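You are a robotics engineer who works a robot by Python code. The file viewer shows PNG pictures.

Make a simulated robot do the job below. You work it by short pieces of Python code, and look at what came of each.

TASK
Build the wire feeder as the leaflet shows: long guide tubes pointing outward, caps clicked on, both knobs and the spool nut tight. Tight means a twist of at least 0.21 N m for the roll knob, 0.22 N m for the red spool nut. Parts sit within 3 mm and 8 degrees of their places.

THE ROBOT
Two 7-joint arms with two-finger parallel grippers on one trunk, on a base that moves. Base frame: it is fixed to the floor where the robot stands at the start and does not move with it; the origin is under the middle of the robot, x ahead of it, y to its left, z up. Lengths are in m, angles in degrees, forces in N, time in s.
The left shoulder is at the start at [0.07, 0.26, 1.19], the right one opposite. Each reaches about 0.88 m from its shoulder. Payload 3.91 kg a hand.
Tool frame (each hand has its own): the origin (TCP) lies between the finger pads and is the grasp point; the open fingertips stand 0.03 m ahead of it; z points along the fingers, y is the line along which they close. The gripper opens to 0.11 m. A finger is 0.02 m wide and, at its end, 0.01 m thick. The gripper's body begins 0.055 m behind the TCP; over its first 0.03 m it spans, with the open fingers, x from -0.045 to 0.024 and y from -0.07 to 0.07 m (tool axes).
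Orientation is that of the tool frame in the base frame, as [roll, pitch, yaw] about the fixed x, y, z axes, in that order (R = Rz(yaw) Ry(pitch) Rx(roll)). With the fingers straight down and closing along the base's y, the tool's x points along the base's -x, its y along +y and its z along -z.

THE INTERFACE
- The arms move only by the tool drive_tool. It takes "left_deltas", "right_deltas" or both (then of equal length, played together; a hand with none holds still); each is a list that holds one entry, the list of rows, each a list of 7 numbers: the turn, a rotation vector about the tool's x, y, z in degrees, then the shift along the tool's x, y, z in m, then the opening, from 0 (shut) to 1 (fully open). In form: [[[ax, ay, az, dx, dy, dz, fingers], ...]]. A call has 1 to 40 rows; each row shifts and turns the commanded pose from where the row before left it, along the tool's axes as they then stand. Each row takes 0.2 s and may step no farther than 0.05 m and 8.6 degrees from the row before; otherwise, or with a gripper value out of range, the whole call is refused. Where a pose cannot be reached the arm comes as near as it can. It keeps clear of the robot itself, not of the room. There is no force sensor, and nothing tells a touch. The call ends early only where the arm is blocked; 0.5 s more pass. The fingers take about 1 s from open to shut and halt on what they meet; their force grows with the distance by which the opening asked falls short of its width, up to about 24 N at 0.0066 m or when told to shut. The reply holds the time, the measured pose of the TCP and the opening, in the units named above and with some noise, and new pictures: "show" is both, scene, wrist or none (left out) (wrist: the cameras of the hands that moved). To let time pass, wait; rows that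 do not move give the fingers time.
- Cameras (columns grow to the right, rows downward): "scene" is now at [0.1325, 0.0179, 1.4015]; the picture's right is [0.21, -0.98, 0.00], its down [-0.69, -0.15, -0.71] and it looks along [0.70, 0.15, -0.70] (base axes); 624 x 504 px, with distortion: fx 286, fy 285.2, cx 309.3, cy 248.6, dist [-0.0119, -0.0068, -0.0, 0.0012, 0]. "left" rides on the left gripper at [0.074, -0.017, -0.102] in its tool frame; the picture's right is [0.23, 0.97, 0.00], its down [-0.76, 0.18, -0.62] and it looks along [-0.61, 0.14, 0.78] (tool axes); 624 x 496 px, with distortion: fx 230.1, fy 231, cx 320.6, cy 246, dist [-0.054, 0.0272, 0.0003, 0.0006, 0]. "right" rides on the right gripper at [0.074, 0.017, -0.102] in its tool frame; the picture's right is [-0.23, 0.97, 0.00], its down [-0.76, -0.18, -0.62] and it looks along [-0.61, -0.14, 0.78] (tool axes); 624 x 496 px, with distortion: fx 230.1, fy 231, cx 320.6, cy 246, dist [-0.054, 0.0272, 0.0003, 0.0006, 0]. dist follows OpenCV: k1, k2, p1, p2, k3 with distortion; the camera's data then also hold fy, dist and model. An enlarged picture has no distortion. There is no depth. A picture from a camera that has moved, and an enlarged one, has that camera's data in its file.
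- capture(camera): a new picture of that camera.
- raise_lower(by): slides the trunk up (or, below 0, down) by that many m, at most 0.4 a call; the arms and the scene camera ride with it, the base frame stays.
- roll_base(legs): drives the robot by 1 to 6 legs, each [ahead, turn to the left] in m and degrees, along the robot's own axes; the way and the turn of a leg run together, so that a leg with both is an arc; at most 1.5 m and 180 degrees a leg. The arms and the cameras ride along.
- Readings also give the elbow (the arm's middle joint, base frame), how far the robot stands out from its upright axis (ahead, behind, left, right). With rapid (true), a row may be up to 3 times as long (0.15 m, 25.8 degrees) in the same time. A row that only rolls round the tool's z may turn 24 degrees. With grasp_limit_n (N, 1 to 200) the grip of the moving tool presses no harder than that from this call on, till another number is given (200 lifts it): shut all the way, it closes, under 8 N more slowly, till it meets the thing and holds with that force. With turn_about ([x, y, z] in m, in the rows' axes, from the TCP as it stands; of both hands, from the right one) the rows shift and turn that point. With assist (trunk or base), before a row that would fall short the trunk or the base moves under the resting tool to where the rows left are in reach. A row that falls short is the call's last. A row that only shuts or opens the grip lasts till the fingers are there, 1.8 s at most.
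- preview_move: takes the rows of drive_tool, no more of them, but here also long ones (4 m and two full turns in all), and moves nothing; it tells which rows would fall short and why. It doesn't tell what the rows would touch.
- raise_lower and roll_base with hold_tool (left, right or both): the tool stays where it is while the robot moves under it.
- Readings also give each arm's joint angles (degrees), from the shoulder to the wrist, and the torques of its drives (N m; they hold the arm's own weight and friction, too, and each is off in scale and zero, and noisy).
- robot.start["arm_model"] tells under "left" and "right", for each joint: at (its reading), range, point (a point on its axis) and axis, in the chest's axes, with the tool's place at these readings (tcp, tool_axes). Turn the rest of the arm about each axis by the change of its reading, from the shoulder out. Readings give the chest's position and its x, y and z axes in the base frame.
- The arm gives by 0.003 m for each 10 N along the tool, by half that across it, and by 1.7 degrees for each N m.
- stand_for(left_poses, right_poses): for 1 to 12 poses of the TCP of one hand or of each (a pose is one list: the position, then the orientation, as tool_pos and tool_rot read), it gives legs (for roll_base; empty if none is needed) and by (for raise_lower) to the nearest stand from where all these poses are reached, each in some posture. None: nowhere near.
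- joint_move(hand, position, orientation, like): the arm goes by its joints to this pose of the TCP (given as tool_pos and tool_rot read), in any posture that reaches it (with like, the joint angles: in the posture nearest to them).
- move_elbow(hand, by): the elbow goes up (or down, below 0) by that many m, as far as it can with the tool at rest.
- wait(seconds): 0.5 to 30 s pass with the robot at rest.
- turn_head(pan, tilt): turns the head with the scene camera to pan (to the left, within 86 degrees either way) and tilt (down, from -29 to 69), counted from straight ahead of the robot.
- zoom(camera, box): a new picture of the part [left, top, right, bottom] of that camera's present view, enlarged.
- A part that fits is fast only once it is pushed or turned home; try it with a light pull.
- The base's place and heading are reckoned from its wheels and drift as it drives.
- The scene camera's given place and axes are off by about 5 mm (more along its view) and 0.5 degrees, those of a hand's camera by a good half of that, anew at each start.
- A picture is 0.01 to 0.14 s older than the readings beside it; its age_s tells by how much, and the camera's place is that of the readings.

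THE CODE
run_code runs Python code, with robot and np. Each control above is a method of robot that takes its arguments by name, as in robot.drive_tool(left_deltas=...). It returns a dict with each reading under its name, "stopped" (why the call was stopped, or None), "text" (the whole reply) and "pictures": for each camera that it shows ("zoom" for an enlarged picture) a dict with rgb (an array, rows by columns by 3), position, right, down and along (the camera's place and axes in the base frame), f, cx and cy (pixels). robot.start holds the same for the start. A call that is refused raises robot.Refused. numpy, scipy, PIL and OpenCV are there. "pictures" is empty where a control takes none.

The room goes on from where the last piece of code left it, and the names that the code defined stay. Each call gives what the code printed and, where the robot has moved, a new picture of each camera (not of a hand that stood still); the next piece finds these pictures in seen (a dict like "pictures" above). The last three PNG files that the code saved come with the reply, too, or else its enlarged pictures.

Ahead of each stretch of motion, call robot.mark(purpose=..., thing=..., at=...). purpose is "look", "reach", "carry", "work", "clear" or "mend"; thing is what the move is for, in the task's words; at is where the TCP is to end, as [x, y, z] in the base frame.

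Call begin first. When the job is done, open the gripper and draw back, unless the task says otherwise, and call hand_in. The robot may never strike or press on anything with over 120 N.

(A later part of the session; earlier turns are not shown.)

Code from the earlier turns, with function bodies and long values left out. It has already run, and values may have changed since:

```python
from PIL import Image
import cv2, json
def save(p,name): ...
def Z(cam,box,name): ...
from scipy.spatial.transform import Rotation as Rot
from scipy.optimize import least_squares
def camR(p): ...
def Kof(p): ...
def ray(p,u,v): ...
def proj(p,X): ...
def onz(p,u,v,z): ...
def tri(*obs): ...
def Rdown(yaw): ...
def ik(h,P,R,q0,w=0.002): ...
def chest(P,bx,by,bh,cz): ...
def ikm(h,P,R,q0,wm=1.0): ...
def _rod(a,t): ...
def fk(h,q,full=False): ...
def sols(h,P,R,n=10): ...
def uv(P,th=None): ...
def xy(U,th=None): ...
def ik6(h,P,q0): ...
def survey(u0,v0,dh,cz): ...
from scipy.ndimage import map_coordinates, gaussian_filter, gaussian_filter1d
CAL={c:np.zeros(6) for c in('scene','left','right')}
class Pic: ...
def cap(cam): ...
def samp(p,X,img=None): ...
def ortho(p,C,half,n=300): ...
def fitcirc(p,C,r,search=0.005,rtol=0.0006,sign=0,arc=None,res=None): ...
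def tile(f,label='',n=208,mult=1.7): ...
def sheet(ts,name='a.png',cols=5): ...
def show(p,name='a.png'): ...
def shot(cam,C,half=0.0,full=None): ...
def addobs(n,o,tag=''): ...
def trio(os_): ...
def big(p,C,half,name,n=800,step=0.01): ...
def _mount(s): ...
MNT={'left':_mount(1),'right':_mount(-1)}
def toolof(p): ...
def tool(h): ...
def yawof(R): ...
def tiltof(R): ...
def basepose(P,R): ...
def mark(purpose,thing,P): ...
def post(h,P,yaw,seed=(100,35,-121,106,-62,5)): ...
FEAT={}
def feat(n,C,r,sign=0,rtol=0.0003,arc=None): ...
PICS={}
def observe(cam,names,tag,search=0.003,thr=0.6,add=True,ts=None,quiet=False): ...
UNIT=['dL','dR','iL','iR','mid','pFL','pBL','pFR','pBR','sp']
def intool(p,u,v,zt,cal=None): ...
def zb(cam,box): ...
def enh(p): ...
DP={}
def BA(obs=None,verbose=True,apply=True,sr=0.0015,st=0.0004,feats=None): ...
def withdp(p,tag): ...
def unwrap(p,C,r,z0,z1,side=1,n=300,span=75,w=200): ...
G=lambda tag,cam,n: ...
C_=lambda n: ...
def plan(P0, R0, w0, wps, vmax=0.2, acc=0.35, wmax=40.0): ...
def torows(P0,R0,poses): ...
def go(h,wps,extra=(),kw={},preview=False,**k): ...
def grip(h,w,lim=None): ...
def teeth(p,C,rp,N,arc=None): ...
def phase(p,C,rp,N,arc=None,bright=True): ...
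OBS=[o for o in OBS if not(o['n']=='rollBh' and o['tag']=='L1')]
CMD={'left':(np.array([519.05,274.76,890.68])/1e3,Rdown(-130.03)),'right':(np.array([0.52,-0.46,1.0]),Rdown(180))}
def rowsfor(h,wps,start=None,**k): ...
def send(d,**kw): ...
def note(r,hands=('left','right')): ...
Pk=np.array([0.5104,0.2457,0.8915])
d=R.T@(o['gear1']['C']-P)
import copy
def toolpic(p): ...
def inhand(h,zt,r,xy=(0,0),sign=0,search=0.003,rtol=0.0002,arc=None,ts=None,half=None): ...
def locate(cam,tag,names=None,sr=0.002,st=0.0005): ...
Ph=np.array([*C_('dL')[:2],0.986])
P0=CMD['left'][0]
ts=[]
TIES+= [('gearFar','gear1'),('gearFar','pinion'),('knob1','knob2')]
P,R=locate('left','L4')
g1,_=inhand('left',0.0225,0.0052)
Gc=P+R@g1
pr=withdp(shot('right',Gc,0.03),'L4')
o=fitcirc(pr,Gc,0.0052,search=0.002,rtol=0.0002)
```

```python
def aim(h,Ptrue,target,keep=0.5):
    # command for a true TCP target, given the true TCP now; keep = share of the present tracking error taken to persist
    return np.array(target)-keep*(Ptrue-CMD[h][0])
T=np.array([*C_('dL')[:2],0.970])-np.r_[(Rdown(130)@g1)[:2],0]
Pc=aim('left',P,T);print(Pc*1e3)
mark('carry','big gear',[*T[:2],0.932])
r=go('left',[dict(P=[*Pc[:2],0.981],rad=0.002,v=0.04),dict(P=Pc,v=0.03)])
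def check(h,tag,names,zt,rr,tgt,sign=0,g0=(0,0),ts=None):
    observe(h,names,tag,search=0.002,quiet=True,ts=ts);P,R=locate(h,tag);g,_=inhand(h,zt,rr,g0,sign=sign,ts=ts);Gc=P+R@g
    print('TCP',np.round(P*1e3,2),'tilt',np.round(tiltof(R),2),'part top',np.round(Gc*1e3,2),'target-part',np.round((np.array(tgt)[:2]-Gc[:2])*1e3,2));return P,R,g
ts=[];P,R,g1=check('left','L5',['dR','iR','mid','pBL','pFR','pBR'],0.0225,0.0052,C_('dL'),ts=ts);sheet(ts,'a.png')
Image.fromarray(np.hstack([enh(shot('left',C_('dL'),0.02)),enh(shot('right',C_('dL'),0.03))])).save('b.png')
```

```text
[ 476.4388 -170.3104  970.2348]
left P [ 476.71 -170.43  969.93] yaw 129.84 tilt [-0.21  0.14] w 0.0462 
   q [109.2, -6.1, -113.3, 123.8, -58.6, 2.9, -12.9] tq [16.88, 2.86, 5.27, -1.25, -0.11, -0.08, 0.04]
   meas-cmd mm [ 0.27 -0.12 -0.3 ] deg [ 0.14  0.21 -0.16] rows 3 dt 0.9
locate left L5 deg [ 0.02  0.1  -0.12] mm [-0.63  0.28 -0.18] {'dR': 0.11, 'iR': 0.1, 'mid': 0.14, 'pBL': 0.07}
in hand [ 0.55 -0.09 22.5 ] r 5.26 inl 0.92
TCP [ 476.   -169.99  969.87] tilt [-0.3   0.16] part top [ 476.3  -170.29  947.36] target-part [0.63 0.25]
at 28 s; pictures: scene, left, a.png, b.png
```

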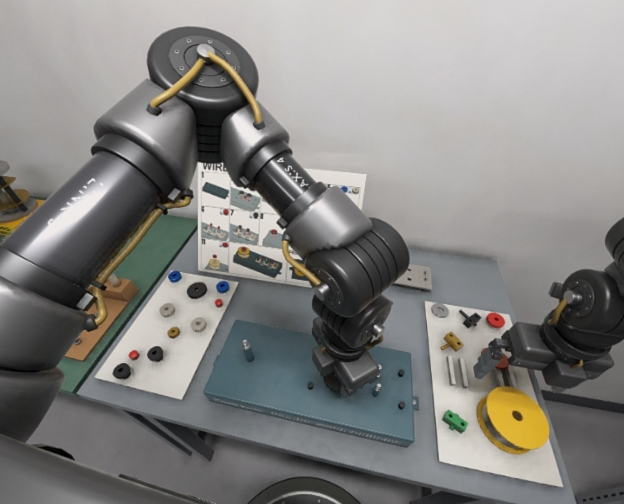

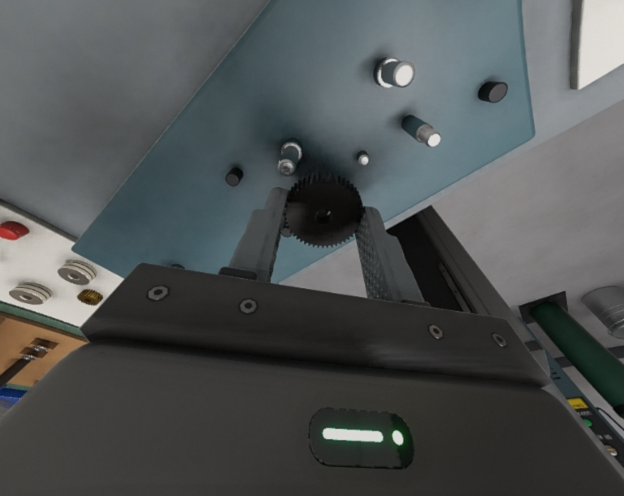

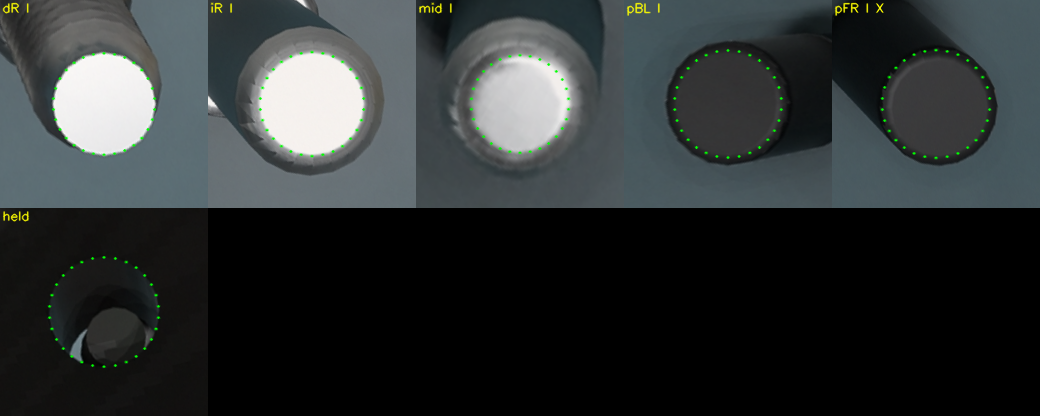

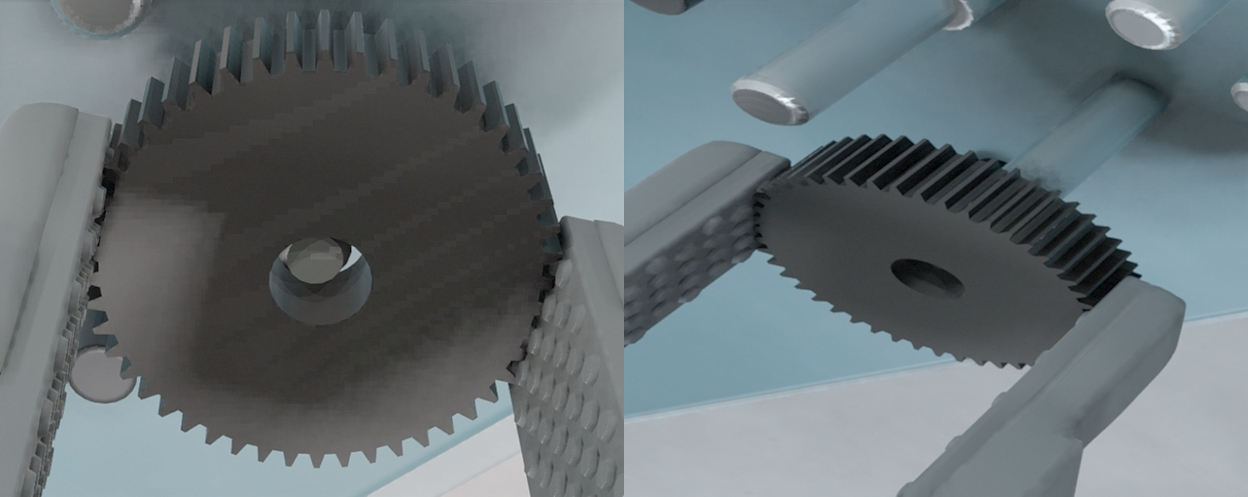

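```python
Pc=CMD['left'][0]+[0.00045,0.0002,0]
r=go('left',[dict(P=[*Pc[:2],0.966],rad=0.001,v=0.03),dict(P=[*Pc[:2],0.9327],v=0.035)])
ts=[];P,R,g=check('left','L6',['dL','dR','iR','mid','pBL','pFR','pBR'],0.0225,0.0052,C_('dL'),ts=ts);sheet(ts,'a.png')
Image.fromarray(np.hstack([enh(shot('left',C_('dL')-[0,0,0.03],0.03)),enh(shot('right',C_('dL')-[0,0,0.03],0.03))])).save('b.png')
```

```text
left P [ 477.33 -170.53  932.74] yaw 129.80 tilt [0.   0.05] w 0.0462 
   q [104.3, -7.3, -116.8, 121.4, -58.4, -1.8, -14.8] tq [17.35, 2.02, 4.82, -0.51, -0.15, -0.14, 0.02]
   meas-cmd mm [ 0.45 -0.42  0.04] deg [ 0.05 -0.   -0.2 ] rows 6 dt 1.5
locate left L6 deg [ 0.07  0.01 -0.06] mm [-0.44  0.57  0.06] {'dR': 0.06, 'iR': 0.14, 'pBL': 0.03}
in hand [ 0.43 -0.04 22.5 ] r 5.26 inl 0.54
TCP [ 476.92 -169.78  932.87] tilt [-0.01  0.12] part top [ 477.21 -170.03  910.37] target-part [-0.28 -0.01]
at 30 s; pictures: scene, left, a.png, b.png
```

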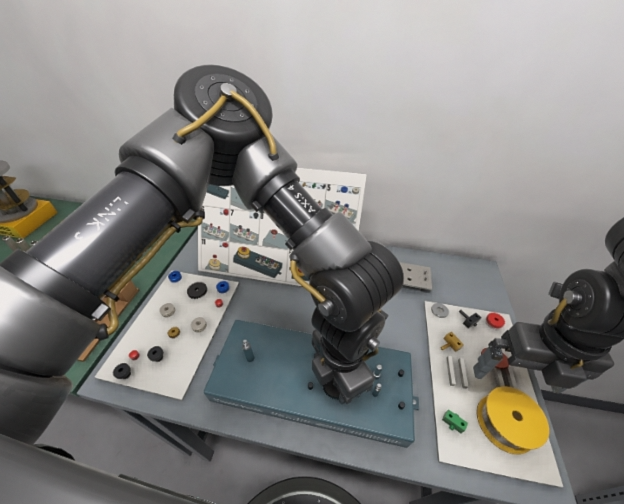

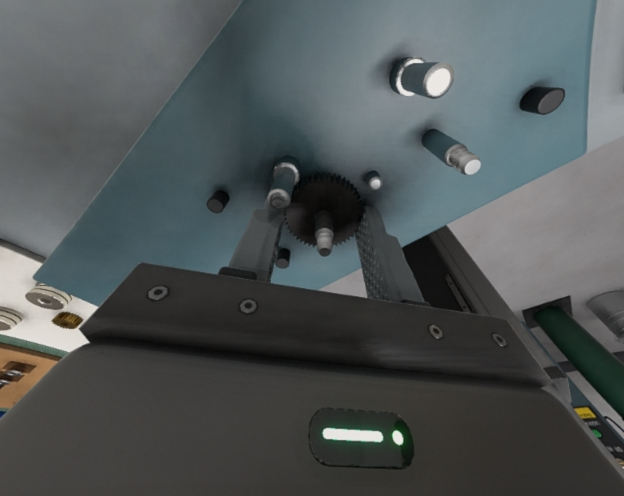

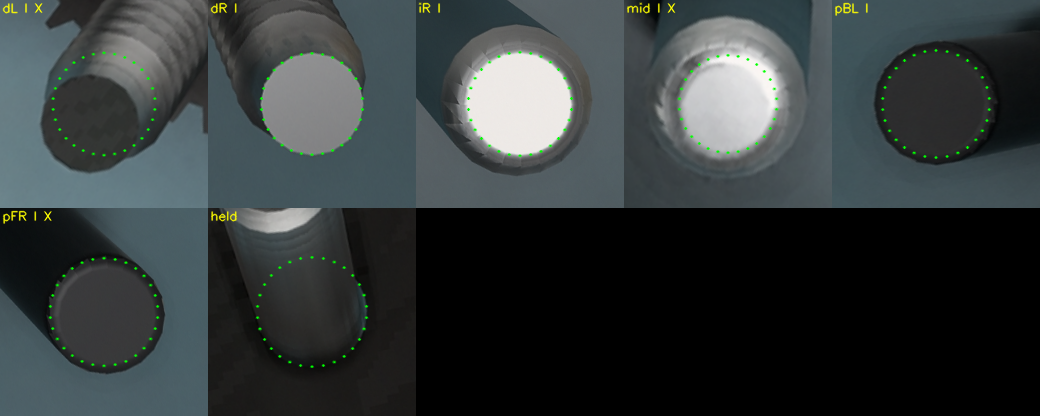

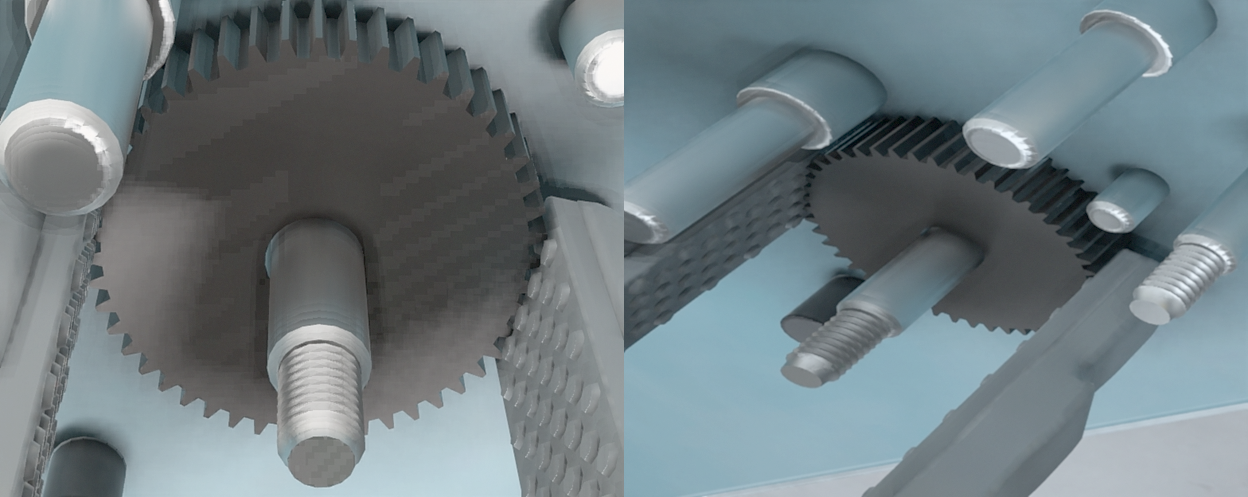

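```python
mark('clear','big gear',CMD['left'][0])
r=grip('left',0.057)
GEAR=dict(N=48,r0=0.0228,r1=0.0248,w0=0.0020,w1=0.00055);PIN=dict(N=24,r0=0.01075,r1=0.0128,w0=0.00175,w1=0.00055)
def outline(g,ph,ks=None):
    ks=np.arange(g['N']) if ks is None else ks;a=np.radians(ph+360/g['N']*ks)[:,None];t=np.linspace(0.1,0.9,5)
    rr=np.r_[g['r0']+t*(g['r1']-g['r0']),g['r0']+t*(g['r1']-g['r0']),g['r1'],g['r0'],g['r0']];w=(g['w0']+t*(g['w1']-g['w0']))/2;gp=np.pi*g['r0']/g['N'];ww=np.r_[w,-w,0,gp-0.0002,gp+0.0002]
    sl=(g['w0']-g['w1'])/2/(g['r1']-g['r0']);nr=np.r_[[sl]*10,1,1,1];nt=np.r_[[1]*5,[-1]*5,0,0,0];nn=np.hypot(nr,nt)
    rot=lambda x,y:np.stack([x*np.cos(a)-y*np.sin(a),x*np.sin(a)+y*np.cos(a)],-1)
    return rot(rr,ww),rot(nr/nn,nt/nn)
def fitgear(p,C,g,free=True,n=500,arc=None):
    from scipy.optimize import minimize
    C=np.array(C,float);img=gaussian_filter(np.sqrt(p.rgb.astype(np.float32))*16,(0.7,0.7,0));pitch=360/g['N']
    ks=None if arc is None else np.arange(int(arc[0]/pitch),int(arc[1]/pitch))
    def sc(x):
        Q,Nn=outline(g,x[0],ks);Q=Q+C[:2]+np.array(x[1:])*1e-3;z=np.full(Q.shape[:-1]+(1,),C[2])
        d=samp(p,np.concatenate([Q+Nn*0.00014,z],-1),img)-samp(p,np.concatenate([Q-Nn*0.00014,z],-1),img);return np.sqrt(np.sqrt((d**2).mean(-1))+0.3).mean()
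    cand=[(sc([a,dx,dy]),a,dx,dy) for a in np.arange(0,pitch,pitch/24) for dx in(np.arange(-0.6,0.61,0.2) if free else[0]) for dy in(np.arange(-0.6,0.61,0.2) if free else[0])]
    x=np.array(max(cand)[1:]);s=minimize(lambda y:-sc(y if free else [y[0],0,0]),x,method='Nelder-Mead',options=dict(initial_simplex=np.vstack([x,x+np.diag([0.2,0.1,0.1])]),xatol=0.01));x=s.x
    Cn=C+([x[1]*1e-3,x[2]*1e-3,0] if free else 0);half=g['r1']*1.15;im=(255*(ortho(p,Cn,half,n).clip(0,255)/255)**0.6).astype(np.uint8).copy()
    for q in outline(g,x[0],ks)[0][:,[0,4,5,9,10]].reshape(-1,2): cv2.circle(im,(int((half-q[1])/2/half*(n-1)*16),int((half-q[0])/2/half*(n-1)*16)),10,(255,0,0),-1,cv2.LINE_AA,4)
    print('gear centre',np.round(Cn*1e3,2),'phase %.2f'%(x[0]%pitch),'score %.2f'%-s.fun);return Cn,x[0]%pitch,im
observe('left',['dR','iR','pBL'],'L7',search=0.002,quiet=True);locate('left','L7')
Cg=np.array([*C_('dL')[:2],0.9097]);_,phg,im1=fitgear(withdp(shot('left',Cg,0.027),'L7'),Cg,GEAR)
_,php,im2=fitgear(G('L3','left','pinion'),C_('pinion'),PIN)
Image.fromarray(np.hstack([im1,im2])).save('a.png')
need=(-2*phg-7.5)%15;dyaw=(need-php+7.5)%15-7.5;print(need,php,dyaw)
```

```text
left P [ 478.57 -171.15  931.39] yaw 129.93 tilt [-0.05  0.05] w 0.0569 
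   q [104.1, -7.4, -116.9, 121.3, -58.4, -1.9, -14.9] tq [17.2, 2.37, 5.29, -0.55, -0.12, -0.01, 0.02]
   meas-cmd mm [ 1.68 -1.04 -1.31] deg [ 0.05  0.05 -0.07] rows 1 dt 0.8
locate left L7 deg [ 0.05  0.08 -0.13] mm [-1.27  0.81  0.16] {'dR': 0.01, 'iR': 0.26, 'pBL': 0.03}
gear centre [ 476.85 -169.82  909.7 ] phase 7.31 score 4.16
gear centre [529.76 206.24 868.64] phase 12.47 score 7.72
7.879892003144526 12.46739115091243 -4.587499147767904
at 30 s; pictures: scene, left, a.png
```

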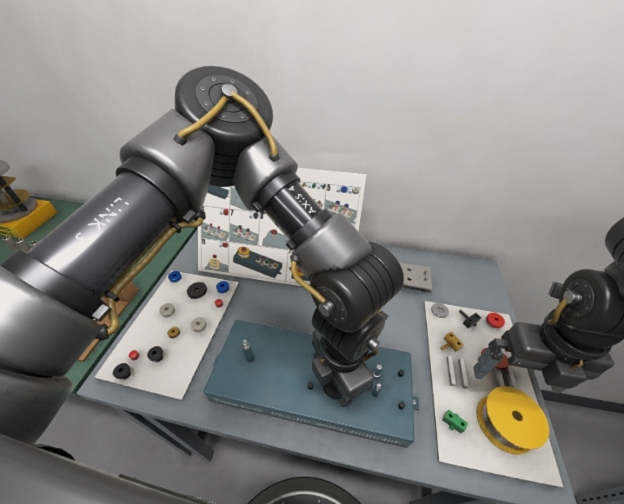

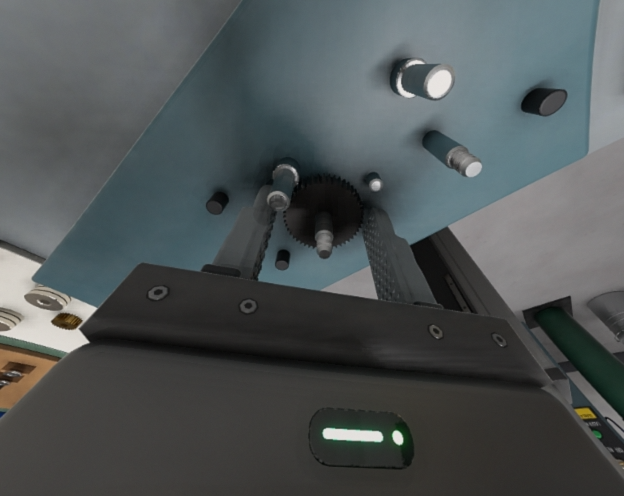

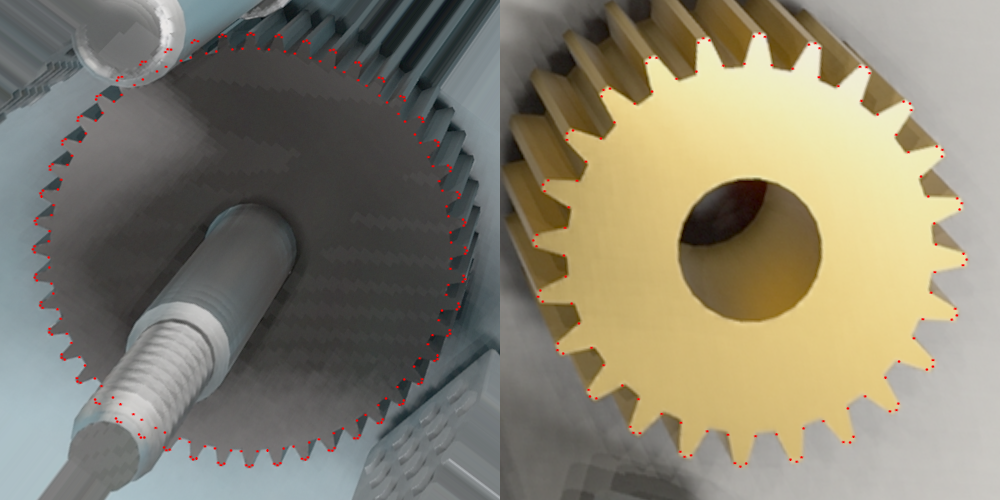

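```python
def over(h,Pt,yaw,w,ztop=1.015,zup=0.985,vend=0.1,vmax=0.24,**k):
    # up, across the spindle, down to Pt
    P0=CMD[h][0];Pt=np.array(Pt,float);y0=yawof(CMD[h][1]);dy=(yaw-y0+180)%360-180
    return go(h,[dict(P=[*P0[:2],ztop],rad=max(ztop-zup,0.01),v=0.16),dict(P=[*Pt[:2],ztop],yaw=yaw,w=w,rad=0.06),dict(P=Pt,v=0.14)],vmax=vmax,**k)
Pk=np.array([*C_('pinion')[:2],0.891])
mark('reach','brass pinion',Pk)
r=over('left',Pk+[0,0,0.025],110,0.038)
ts=[];o=observe('left',['pinion','rollAh','rollBh','knob1','knob2'],'L8',ts=ts);sheet(ts,'a.png')
```

```text
left P [531.54 207.86 916.25] yaw 109.97 tilt [ 0.14 -0.13] w 0.039 
   q [104.5, 58.8, -126.1, 125.4, -66.2, -7.2, -96.9] tq [13.88, -3.06, 5.36, 0.26, -0.04, -0.09, 0.07]
   meas-cmd mm [1.82 1.61 0.25] deg [-0.13 -0.14 -0.03] rows 17 dt 3.9
pinion left [532.81 204.05 868.64] d [ 3.08 -2.19] r 4.02 inl 0.36 X
rollAh left [579.65 252.83 872.74] d [-0.04  0.7 ] r 5.81 inl 0.53 X
rollBh left [559.26 159.96 872.73] d [0.12 1.07] r 5.92 inl 1.00 
knob1 left [469.76 209.48 884.4 ] d [-0.74  0.48] r 4.12 inl 0.36 X
knob2 left [421.08 253.55 884.4 ] d [-1.82 -1.25] r 4.52 inl 0.29 X
at 34 s; pictures: scene, left, a.png
```

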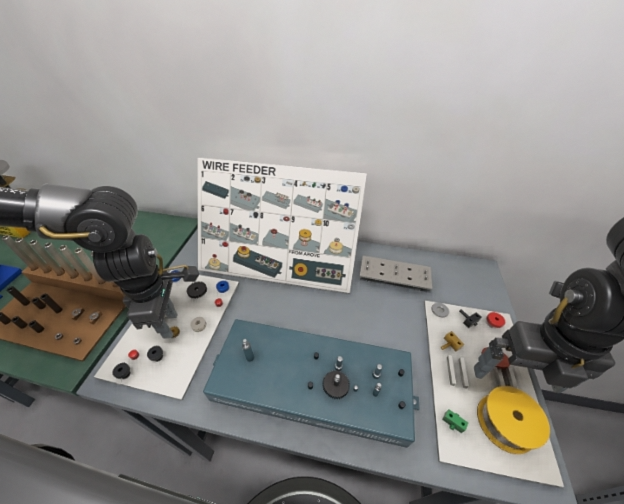

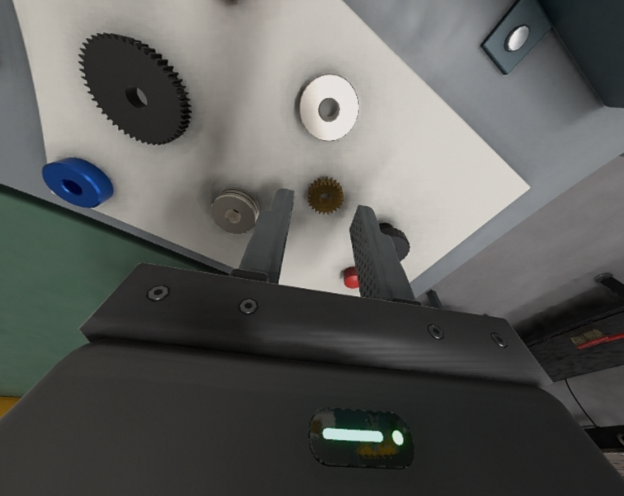

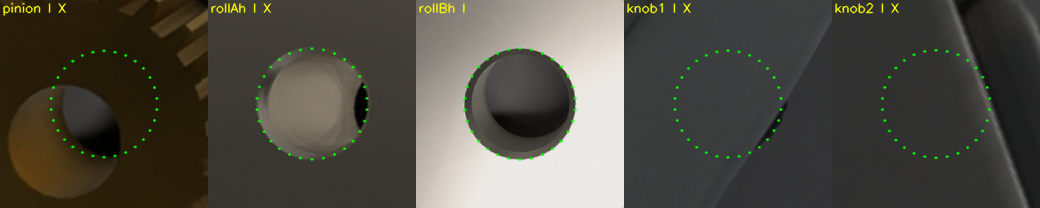

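```python
FEAT['pinion'].update(sign=0,r=0.0042)
ts=[];o=observe('left',['pinion','gearFar'],'L8',ts=ts);P,R=locate('left','L8')
print('true-cmd',(P-CMD['left'][0])*1e3)
Pc=aim('left',P,Pk,0.7)
r=go('left',[dict(P=[*Pc[:2],0.903],v=0.05,rad=0.005),dict(P=[*Pc[:2],0.891],v=0.04)])
observe('left',['pinion','gearFar','rollBh','rollAh'],'L9',ts=ts);P,R=locate('left','L9');d=R.T@(C_('pinion')-P);print('in tool',d*1e3,'true-cmd',(P-CMD['left'][0])*1e3)
if np.abs(d[:2]).max()<0.0025:
    r=grip('left',0,15);observe('left',['gearFar','rollBh','rollAh'],'L10',ts=ts);P,R=locate('left','L10');zt=P[2]-C_('pinion')[2];g2,_=inhand('left',zt,0.0042,ts=ts)
sheet(ts,'a.png')
```

```text
pinion left [529.97 207.04 868.64] d [0.24 0.79] r 4.27 inl 0.97 
gearFar left [651.1  212.49 868.66] d [-0.26  0.75] r 5.24 inl 0.75 
locate left L8 deg [-0.07 -0.01  0.01] mm [-0.07 -0.87  0.62] {'rollBh': 0.09, 'pinion': 0.03, 'gearFar': 0.03}
true-cmd [1.7478 0.6204 0.7929]
left P [529.61 206.14 890.47] yaw 109.96 tilt [ 0.01 -0.11] w 0.039 
   q [97.1, 59.1, -122.5, 123.3, -65.5, -10.9, -98.7] tq [14.7, -0.91, 5.23, 0.73, -0.15, 0.01, 0.05]
   meas-cmd mm [ 1.11  0.32 -0.53] deg [-0.11 -0.02 -0.04] rows 4 dt 1.3
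pinion left [530.68 205.97 868.64] d [ 0.95 -0.28] r 4.26 inl 0.99 
gearFar left [651.5  211.17 868.66] d [ 0.14 -0.57] r 5.22 inl 0.85 
rollBh left [559.91 158.91 872.73] d [0.77 0.02] r 5.92 inl 1.00 
rollAh left [580.39 251.43 872.74] d [ 0.7 -0.7] r 5.93 inl 0.89 
locate left L9 deg [ 0.04 -0.01  0.08] mm [-0.64 -0.12  0.74] {'pinion': 0.01, 'gearFar': 0.07, 'rollBh': 0.08, 'rollAh': 0.0}
in tool [ 0.0377 -0.8459 22.5967] true-cmd [0.4065 0.2089 0.2371]
left P [529.2  206.04 890.37] yaw 109.97 tilt [-0.01 -0.12] w 0.0221 
   q [97.1, 59.2, -122.5, 123.4, -65.5, -10.9, -98.7] tq [14.09, -1.8, 5.32, 0.47, -0.07, -0.04, 0.03]
   meas-cmd mm [ 0.7   0.23 -0.63] deg [-0.12  0.01 -0.03] rows 1 dt 1.1
gearFar left [651.48 211.21 868.66] d [ 0.12 -0.53] r 5.22 inl 0.85 
rollBh left [559.93 158.92 872.73] d [0.79 0.04] r 5.91 inl 1.00 
rollAh left [580.4  251.45 872.74] d [ 0.71 -0.69] r 5.94 inl 0.76 
locate left L10 deg [ 0.03 -0.    0.07] mm [-0.65 -0.14  0.78] {'gearFar': 0.07, 'rollBh': 0.07, 'rollAh': 0.01}
in hand [-0.1   0.   22.55] r 4.30 inl 0.96
at 37 s; pictures: scene, left, a.png
```

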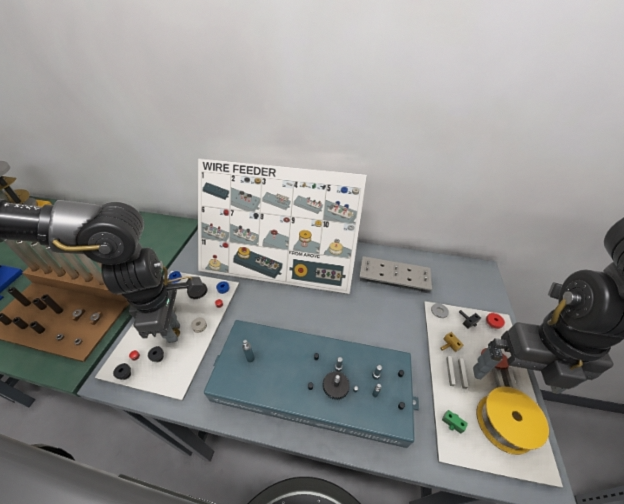

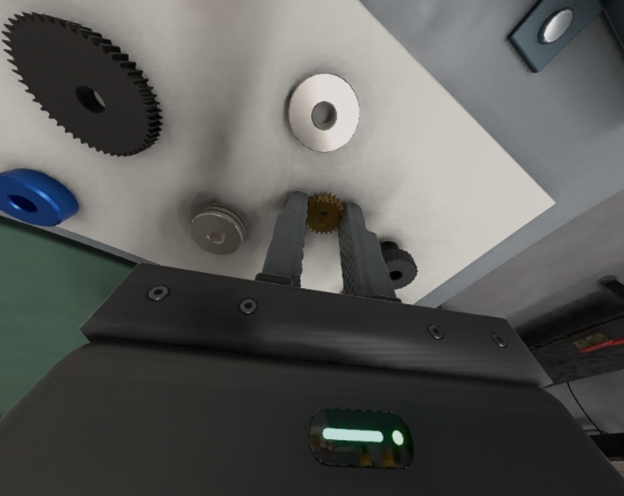

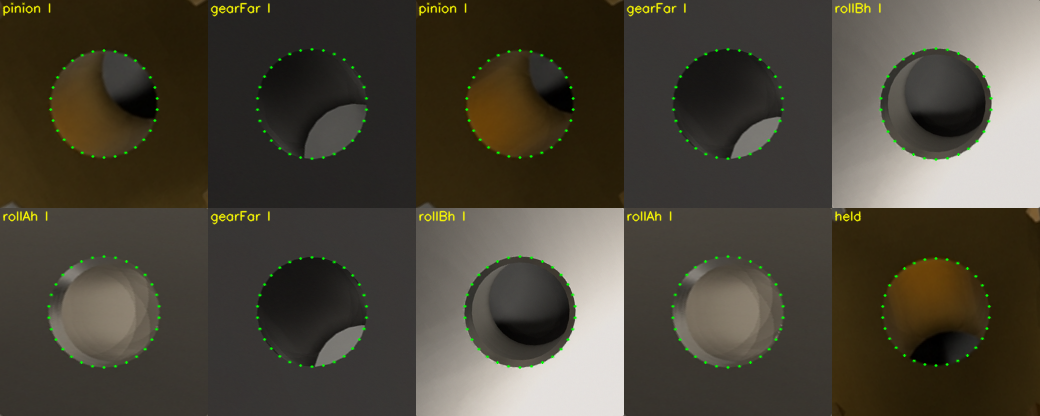

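```python
def heldgear(h,g,spec):
    f=cap(h);P,R=toolof(f);p=toolpic(shot(h,P+R@g,spec['r1']*1.15,f));C,ph,im=fitgear(p,[-g[0],g[1],-g[2]],spec);return np.array([-C[0],C[1],g[2]]),ph,im
g2b,pht,im=heldgear('left',g2,PIN)
yaw=(need-pht-90+7.5)%15-7.5+90;print('place yaw',yaw)
T=np.array([*C_('mid')[:2],0.9322])-np.r_[(Rdown(yaw)@g2)[:2],0]
mark('carry','brass pinion',T)
r=over('left',T+[0,0,0.020],yaw,0,ztop=1.02,vmax=0.22)
ts=[];P,R,g2=check('left','L11',['dR','iR','iL','dL','pBL','pFR','pBR'],g2[2],0.0042,C_('mid'),ts=ts);sheet(ts,'a.png')
g2b,pht,im1=heldgear('left',g2,PIN);_,phg,im2=fitgear(withdp(shot('left',Cg,0.027),'L11'),Cg,GEAR);Image.fromarray(np.hstack([im1,im2])).save('b.png')
print('yaw error',((-2*phg-7.5)-(pht+yawof(R))+7.5)%15-7.5,'true-cmd',(P-CMD['left'][0])*1e3)
```

```text
gear centre [  0.09   0.02 -22.55] phase 7.43 score 4.38
place yaw 90.45059610466008
left P [ 478.17 -205.21  953.5 ] yaw 90.60 tilt [-0.17  0.19] w 0.022 
   q [102.8, -9.8, -109.0, 116.8, -65.7, 2.2, -54.0] tq [17.3, 2.74, 6.14, -0.95, -0.14, 0.03, 0.05]
   meas-cmd mm [1.42 0.87 1.3 ] deg [0.19 0.17 0.15] rows 19 dt 4.4
locate left L11 deg [-0.05  0.13  0.05] mm [-1.16 -0.07 -0.58] {'dL': 0.04, 'pBL': 0.02, 'pFR': 0.02, 'pBR': 0.03}
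in hand [-0.09 -0.01 22.55] r 4.27 inl 0.96
TCP [ 476.72 -205.38  952.91] tilt [-0.3   0.14] part top [ 476.61 -205.23  930.36] target-part [ 0.13 -0.75]
gear centre [  0.1    0.03 -22.55] phase 7.41 score 3.81
gear centre [ 476.85 -169.38  909.7 ] phase 7.34 score 2.08
yaw error -0.23428343482004266 true-cmd [-0.0254  0.7051  0.7075]
at 41 s; pictures: scene, left, a.png, b.png
```

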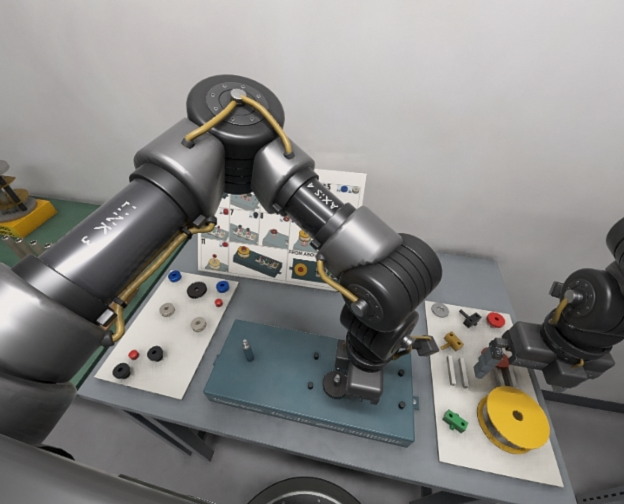

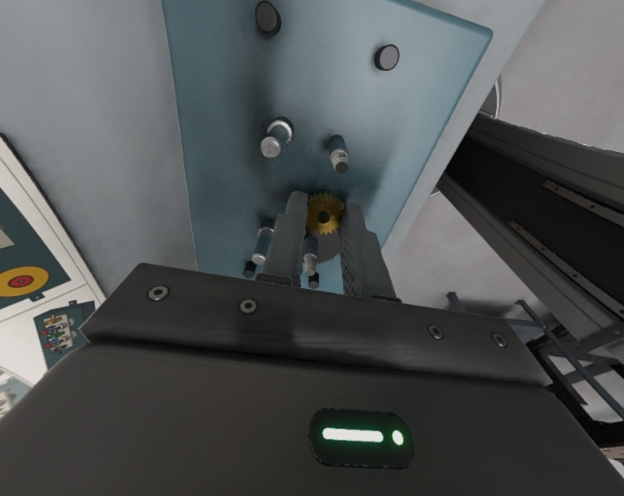

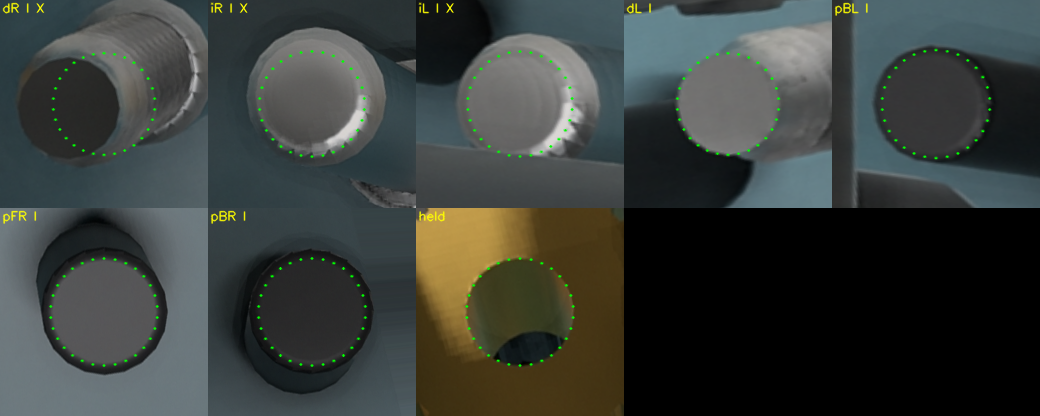

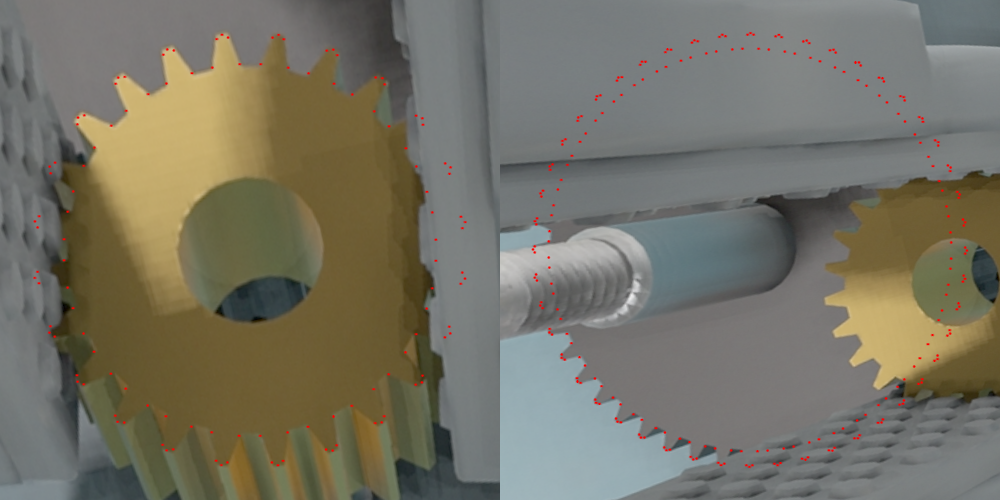

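```python
Pc=CMD['left'][0]+[0.0002,-0.0005,0]
r=go('left',[dict(P=[*Pc[:2],0.947],rad=0.001,v=0.03),dict(P=[*Pc[:2],0.9324],v=0.025)])
ts=[];P,R,g=check('left','L12',['dL','pBL','pFR','pBR'],g2[2],0.0042,[0.4769,-0.206],ts=ts)
Cp=np.array([0.4769,-0.206,0.9097])
Image.fromarray(np.hstack([enh(shot('left',Cp,0.02)),enh(shot('right',Cp,0.03))])).save('b.png')
```

```text
left P [ 478.   -206.72  932.55] yaw 90.74 tilt [-0.07  0.18] w 0.0221 
   q [100.3, -10.4, -111.1, 115.2, -65.2, -0.1, -55.1] tq [17.41, 1.53, 5.98, -0.52, -0.03, -0.12, 0.0]
   meas-cmd mm [ 1.05 -0.14  0.15] deg [0.18 0.07 0.29] rows 5 dt 1.2
locate left L12 deg [ 0.05  0.08 -0.02] mm [-0.65  0.51  0.14] {'pFR': 0.03}
in hand [-0.12  0.33 22.55] r 3.99 inl 0.82
TCP [ 477.24 -206.11  932.78] tilt [-0.15  0.23] part top [ 476.85 -205.91  910.23] target-part [ 0.05 -0.09]
at 42 s; pictures: scene, left, b.png
```

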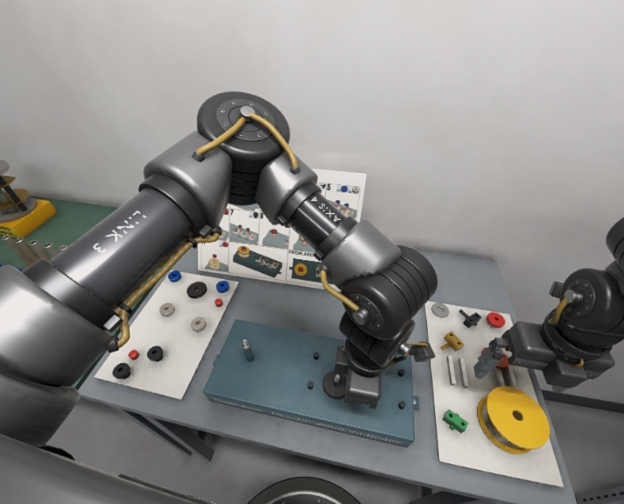

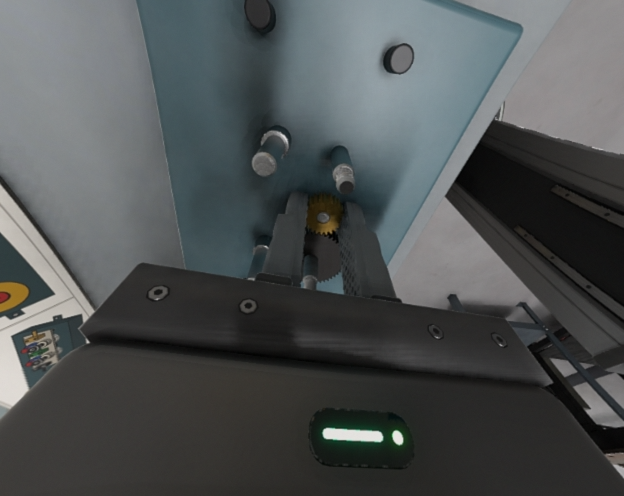

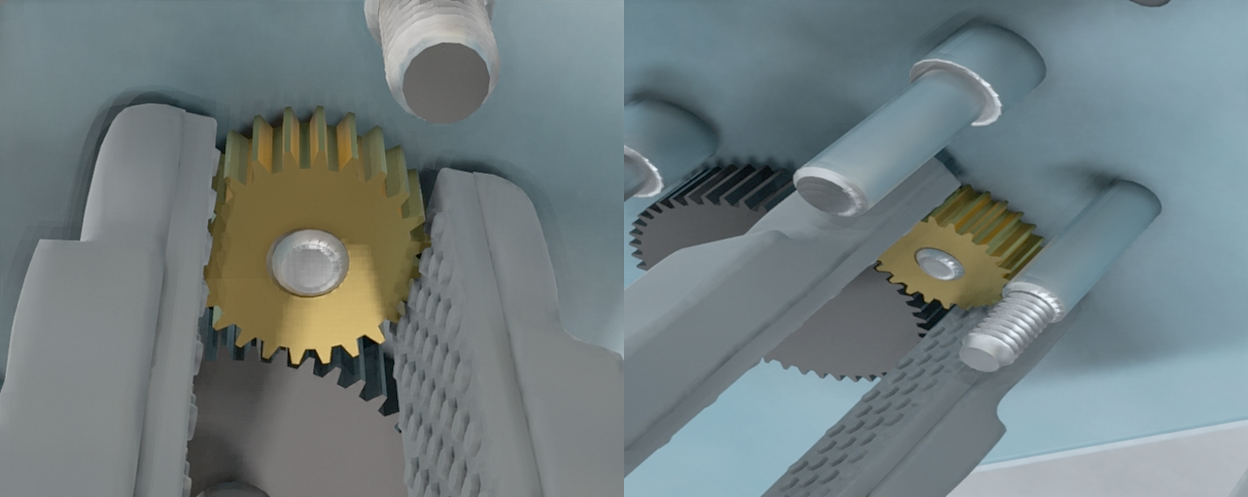

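```python
mark('clear','brass pinion',CMD['left'][0])
r=grip('left',0.034)
observe('left',['dL','pFR','pBR'],'L13',search=0.002,quiet=True);locate('left','L13')
_,php,im1=fitgear(withdp(shot('left',Cp,0.015),'L13'),Cp,PIN)
_,phf,im2=fitgear(G('L9','left','gearFar'),C_('gearFar'),GEAR)
Image.fromarray(np.hstack([im1,im2])).save('b.png')
need=(-(php+7.5)/2)%7.5;dyaw=(need-phf+3.75)%7.5-3.75;print(need,dyaw)
Pk=np.array([*C_('gearFar')[:2],0.891])
mark('reach','second big gear',Pk)
r=over('left',Pk+[0,0,0.025],130-dyaw,0.062)
ts=[];o=observe('left',['gearFar','rollAh','rollBh','blueA','blueB'],'L14',ts=ts);sheet(ts,'a.png')
```

```text
left P [ 478.15 -206.99  932.33] yaw 90.72 tilt [-0.06  0.17] w 0.0345 
   q [100.3, -10.4, -111.1, 115.2, -65.1, -0.1, -55.1] tq [16.95, 1.85, 5.84, -0.69, -0.13, -0.03, 0.02]
   meas-cmd mm [ 1.21 -0.41 -0.07] deg [0.17 0.06 0.27] rows 1 dt 0.8
locate left L13 deg [ 0.05  0.08 -0.02] mm [-0.68  0.51  0.14] {'pFR': 0.04}
gear centre [ 477.06 -205.69  909.7 ] phase 8.15 score 5.51
gear centre [651.31 211.6  868.66] phase 6.22 score 2.57
7.175044266606175 0.9593720965513679
left P [651.38 212.14 916.59] yaw 129.27 tilt [-0.04  0.19] w 0.0623 
   q [101.6, 47.6, -123.7, 98.5, -64.3, 4.1, -90.8] tq [19.09, -1.53, 6.15, -1.08, -0.1, -0.09, 0.04]
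   meas-cmd mm [0.02 0.4  0.59] deg [0.19 0.03 0.23] rows 19 dt 4.4
gearFar left [652.06 211.82 868.66] d [0.7  0.08] r 5.27 inl 0.85 
rollAh left [580.55 252.06 872.74] d [ 0.86 -0.07] r 5.92 inl 0.72 
rollBh left [560.2  159.09 872.73] d [1.07 0.21] r 5.92 inl 1.00 
blueA left [679.97 290.97 872.08] d [0.17 0.92] r 5.91 inl 0.54 X
blueB left [674.37 150.06 872.08] d [0.48 0.74] r 5.94 inl 1.00
at 47 s; pictures: scene, left, b.png, a.png
```

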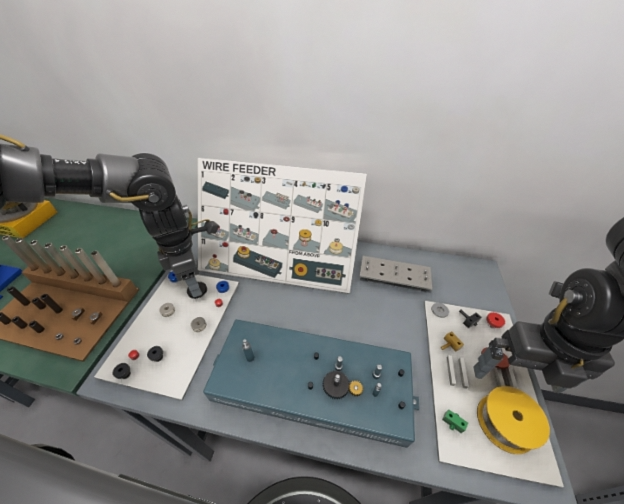

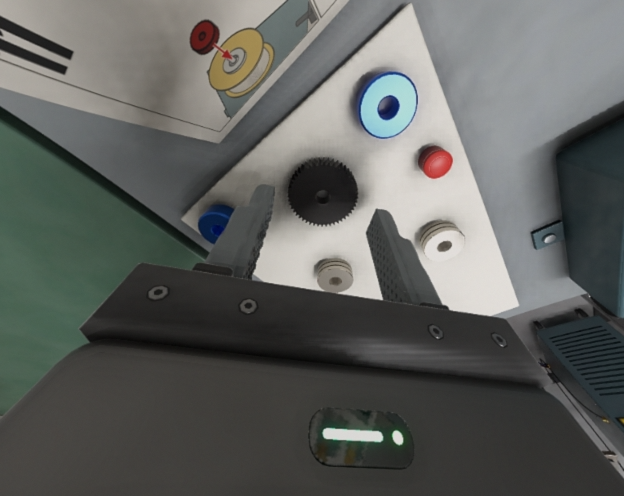

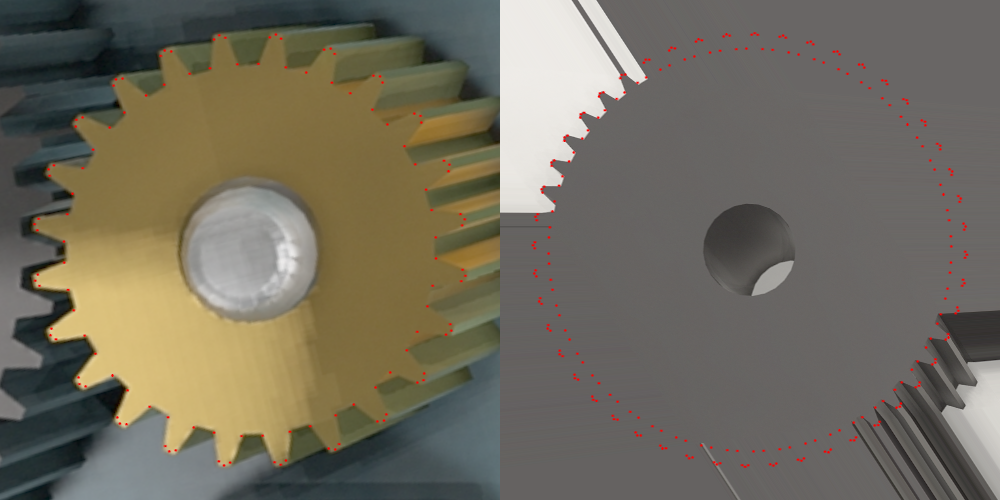

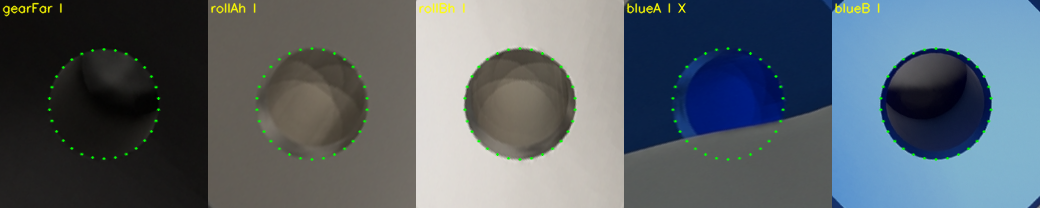

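```python
PICS['L14','left','capB']=shot('left',[0.623,0.139,0.871],0.015)
P,R=locate('left','L14');Pc=aim('left',P,Pk,0.5)
r=go('left',[dict(P=[*Pc[:2],0.903],v=0.05,rad=0.005),dict(P=[*Pc[:2],0.891],v=0.04)])
ts=[];o=observe('left',['gearFar','rollBh','rollAh','blueB'],'L15',ts=ts,quiet=True);P,R=locate('left','L15');d=R.T@(C_('gearFar')-P);print('in tool',d*1e3,'true-cmd',(P-CMD['left'][0])*1e3)
assert np.abs(d[:2]).max()<0.0025 and o['gearFar']['inl']>0.6
r=grip('left',0,15);observe('left',['rollBh','rollAh','blueB'],'L16',quiet=True);P,R=locate('left','L16');zt=P[2]-C_('gearFar')[2];g3,_=inhand('left',zt,0.0052,ts=ts)
assert 0.044<r['left_width']<0.05
g3b,pht,im=heldgear('left',g3,GEAR);yaw=(need-pht-130+3.75)%7.5-3.75+130;print('place yaw',yaw)
T=np.array([*C_('dR')[:2],0.9097+zt])-np.r_[(Rdown(yaw)@g3)[:2],0]
mark('carry','second big gear',T)
r=over('left',T+[0,0,0.052],yaw,0,ztop=1.022,vmax=0.22)
P,R,g3=check('left','L17',['iR','iL','dL','pBL','pFR','pBR'],g3[2],0.0052,C_('dR'),ts=ts);sheet(ts,'a.png')
g3b,pht,im1=heldgear('left',g3,GEAR);Image.fromarray(im1).save('b.png')
print('yaw error',(need-(pht+yawof(R))+3.75)%7.5-3.75,'true-cmd',(P-CMD['left'][0])*1e3)
```

```text
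locate left L14 deg [-0.02  0.05 -0.04] mm [-0.35 -0.26  0.44] {'gearFar': 0.08, 'rollAh': 0.01, 'rollBh': 0.04, 'blueB': 0.41}
left P [651.59 214.01 891.94] yaw 129.16 tilt [-0.05  0.11] w 0.0623 
   q [98.4, 47.1, -123.9, 96.5, -61.9, 2.6, -91.8] tq [19.29, -0.87, 6.0, -0.94, -0.15, -0.08, 0.06]
   meas-cmd mm [0.04 2.34 0.94] deg [0.11 0.05 0.12] rows 4 dt 1.3
locate left L15 deg [-0.09 -0.02  0.06] mm [-0.02 -1.16  0.2 ] {'gearFar': 0.07, 'rollBh': 0.03, 'blueB': 0.39}
in tool [ 0.5753  0.7131 23.381 ] true-cmd [0.0095 0.9613 1.0453]
left P [651.93 214.2  891.76] yaw 129.17 tilt [-0.09  0.07] w 0.0468 
   q [98.3, 47.0, -123.9, 96.4, -61.9, 2.7, -91.9] tq [18.51, -1.77, 5.87, -1.38, -0.07, 0.04, 0.01]
   meas-cmd mm [0.38 2.52 0.76] deg [0.07 0.09 0.13] rows 1 dt 1.2
locate left L16 deg [-0.15  0.   -0.04] mm [ 0.24 -1.34  0.36] {'rollBh': 0.04, 'blueB': 0.12}
in hand [ 0.53  0.04 23.33] r 5.28 inl 0.81
gear centre [ -0.62   0.04 -23.33] phase 4.44 score 5.16
place yaw 130.2301174089572
left P [ 476.5  -241.45  983.84] yaw 130.25 tilt [0.07 0.02] w 0.0468 
   q [105.7, -13.4, -105.0, 111.8, -67.2, 7.5, -14.5] tq [17.35, 3.59, 6.59, -1.47, -0.18, -0.05, 0.03]
   meas-cmd mm [-0.17  0.13 -1.19] deg [ 0.02 -0.07  0.02] rows 20 dt 5.0
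locate left L17 deg [ 0.11 -0.01  0.06] mm [0.29 0.55 0.55] {'pBL': 0.03, 'pFR': 0.06, 'pBR': 0.11}
in hand [ 0.6   0.03 23.33] r 5.30 inl 1.00
TCP [ 476.75 -240.77  984.47] tilt [0.08 0.13] part top [ 477.15 -241.19  961.14] target-part [-0.18 -0.81]
gear centre [ -0.65   0.04 -23.33] phase 4.43 score 4.93
yaw error -0.07054177362182656 true-cmd [ 0.0901  0.8109 -0.5609]
at 55 s; pictures: scene, left, a.png, b.png
```

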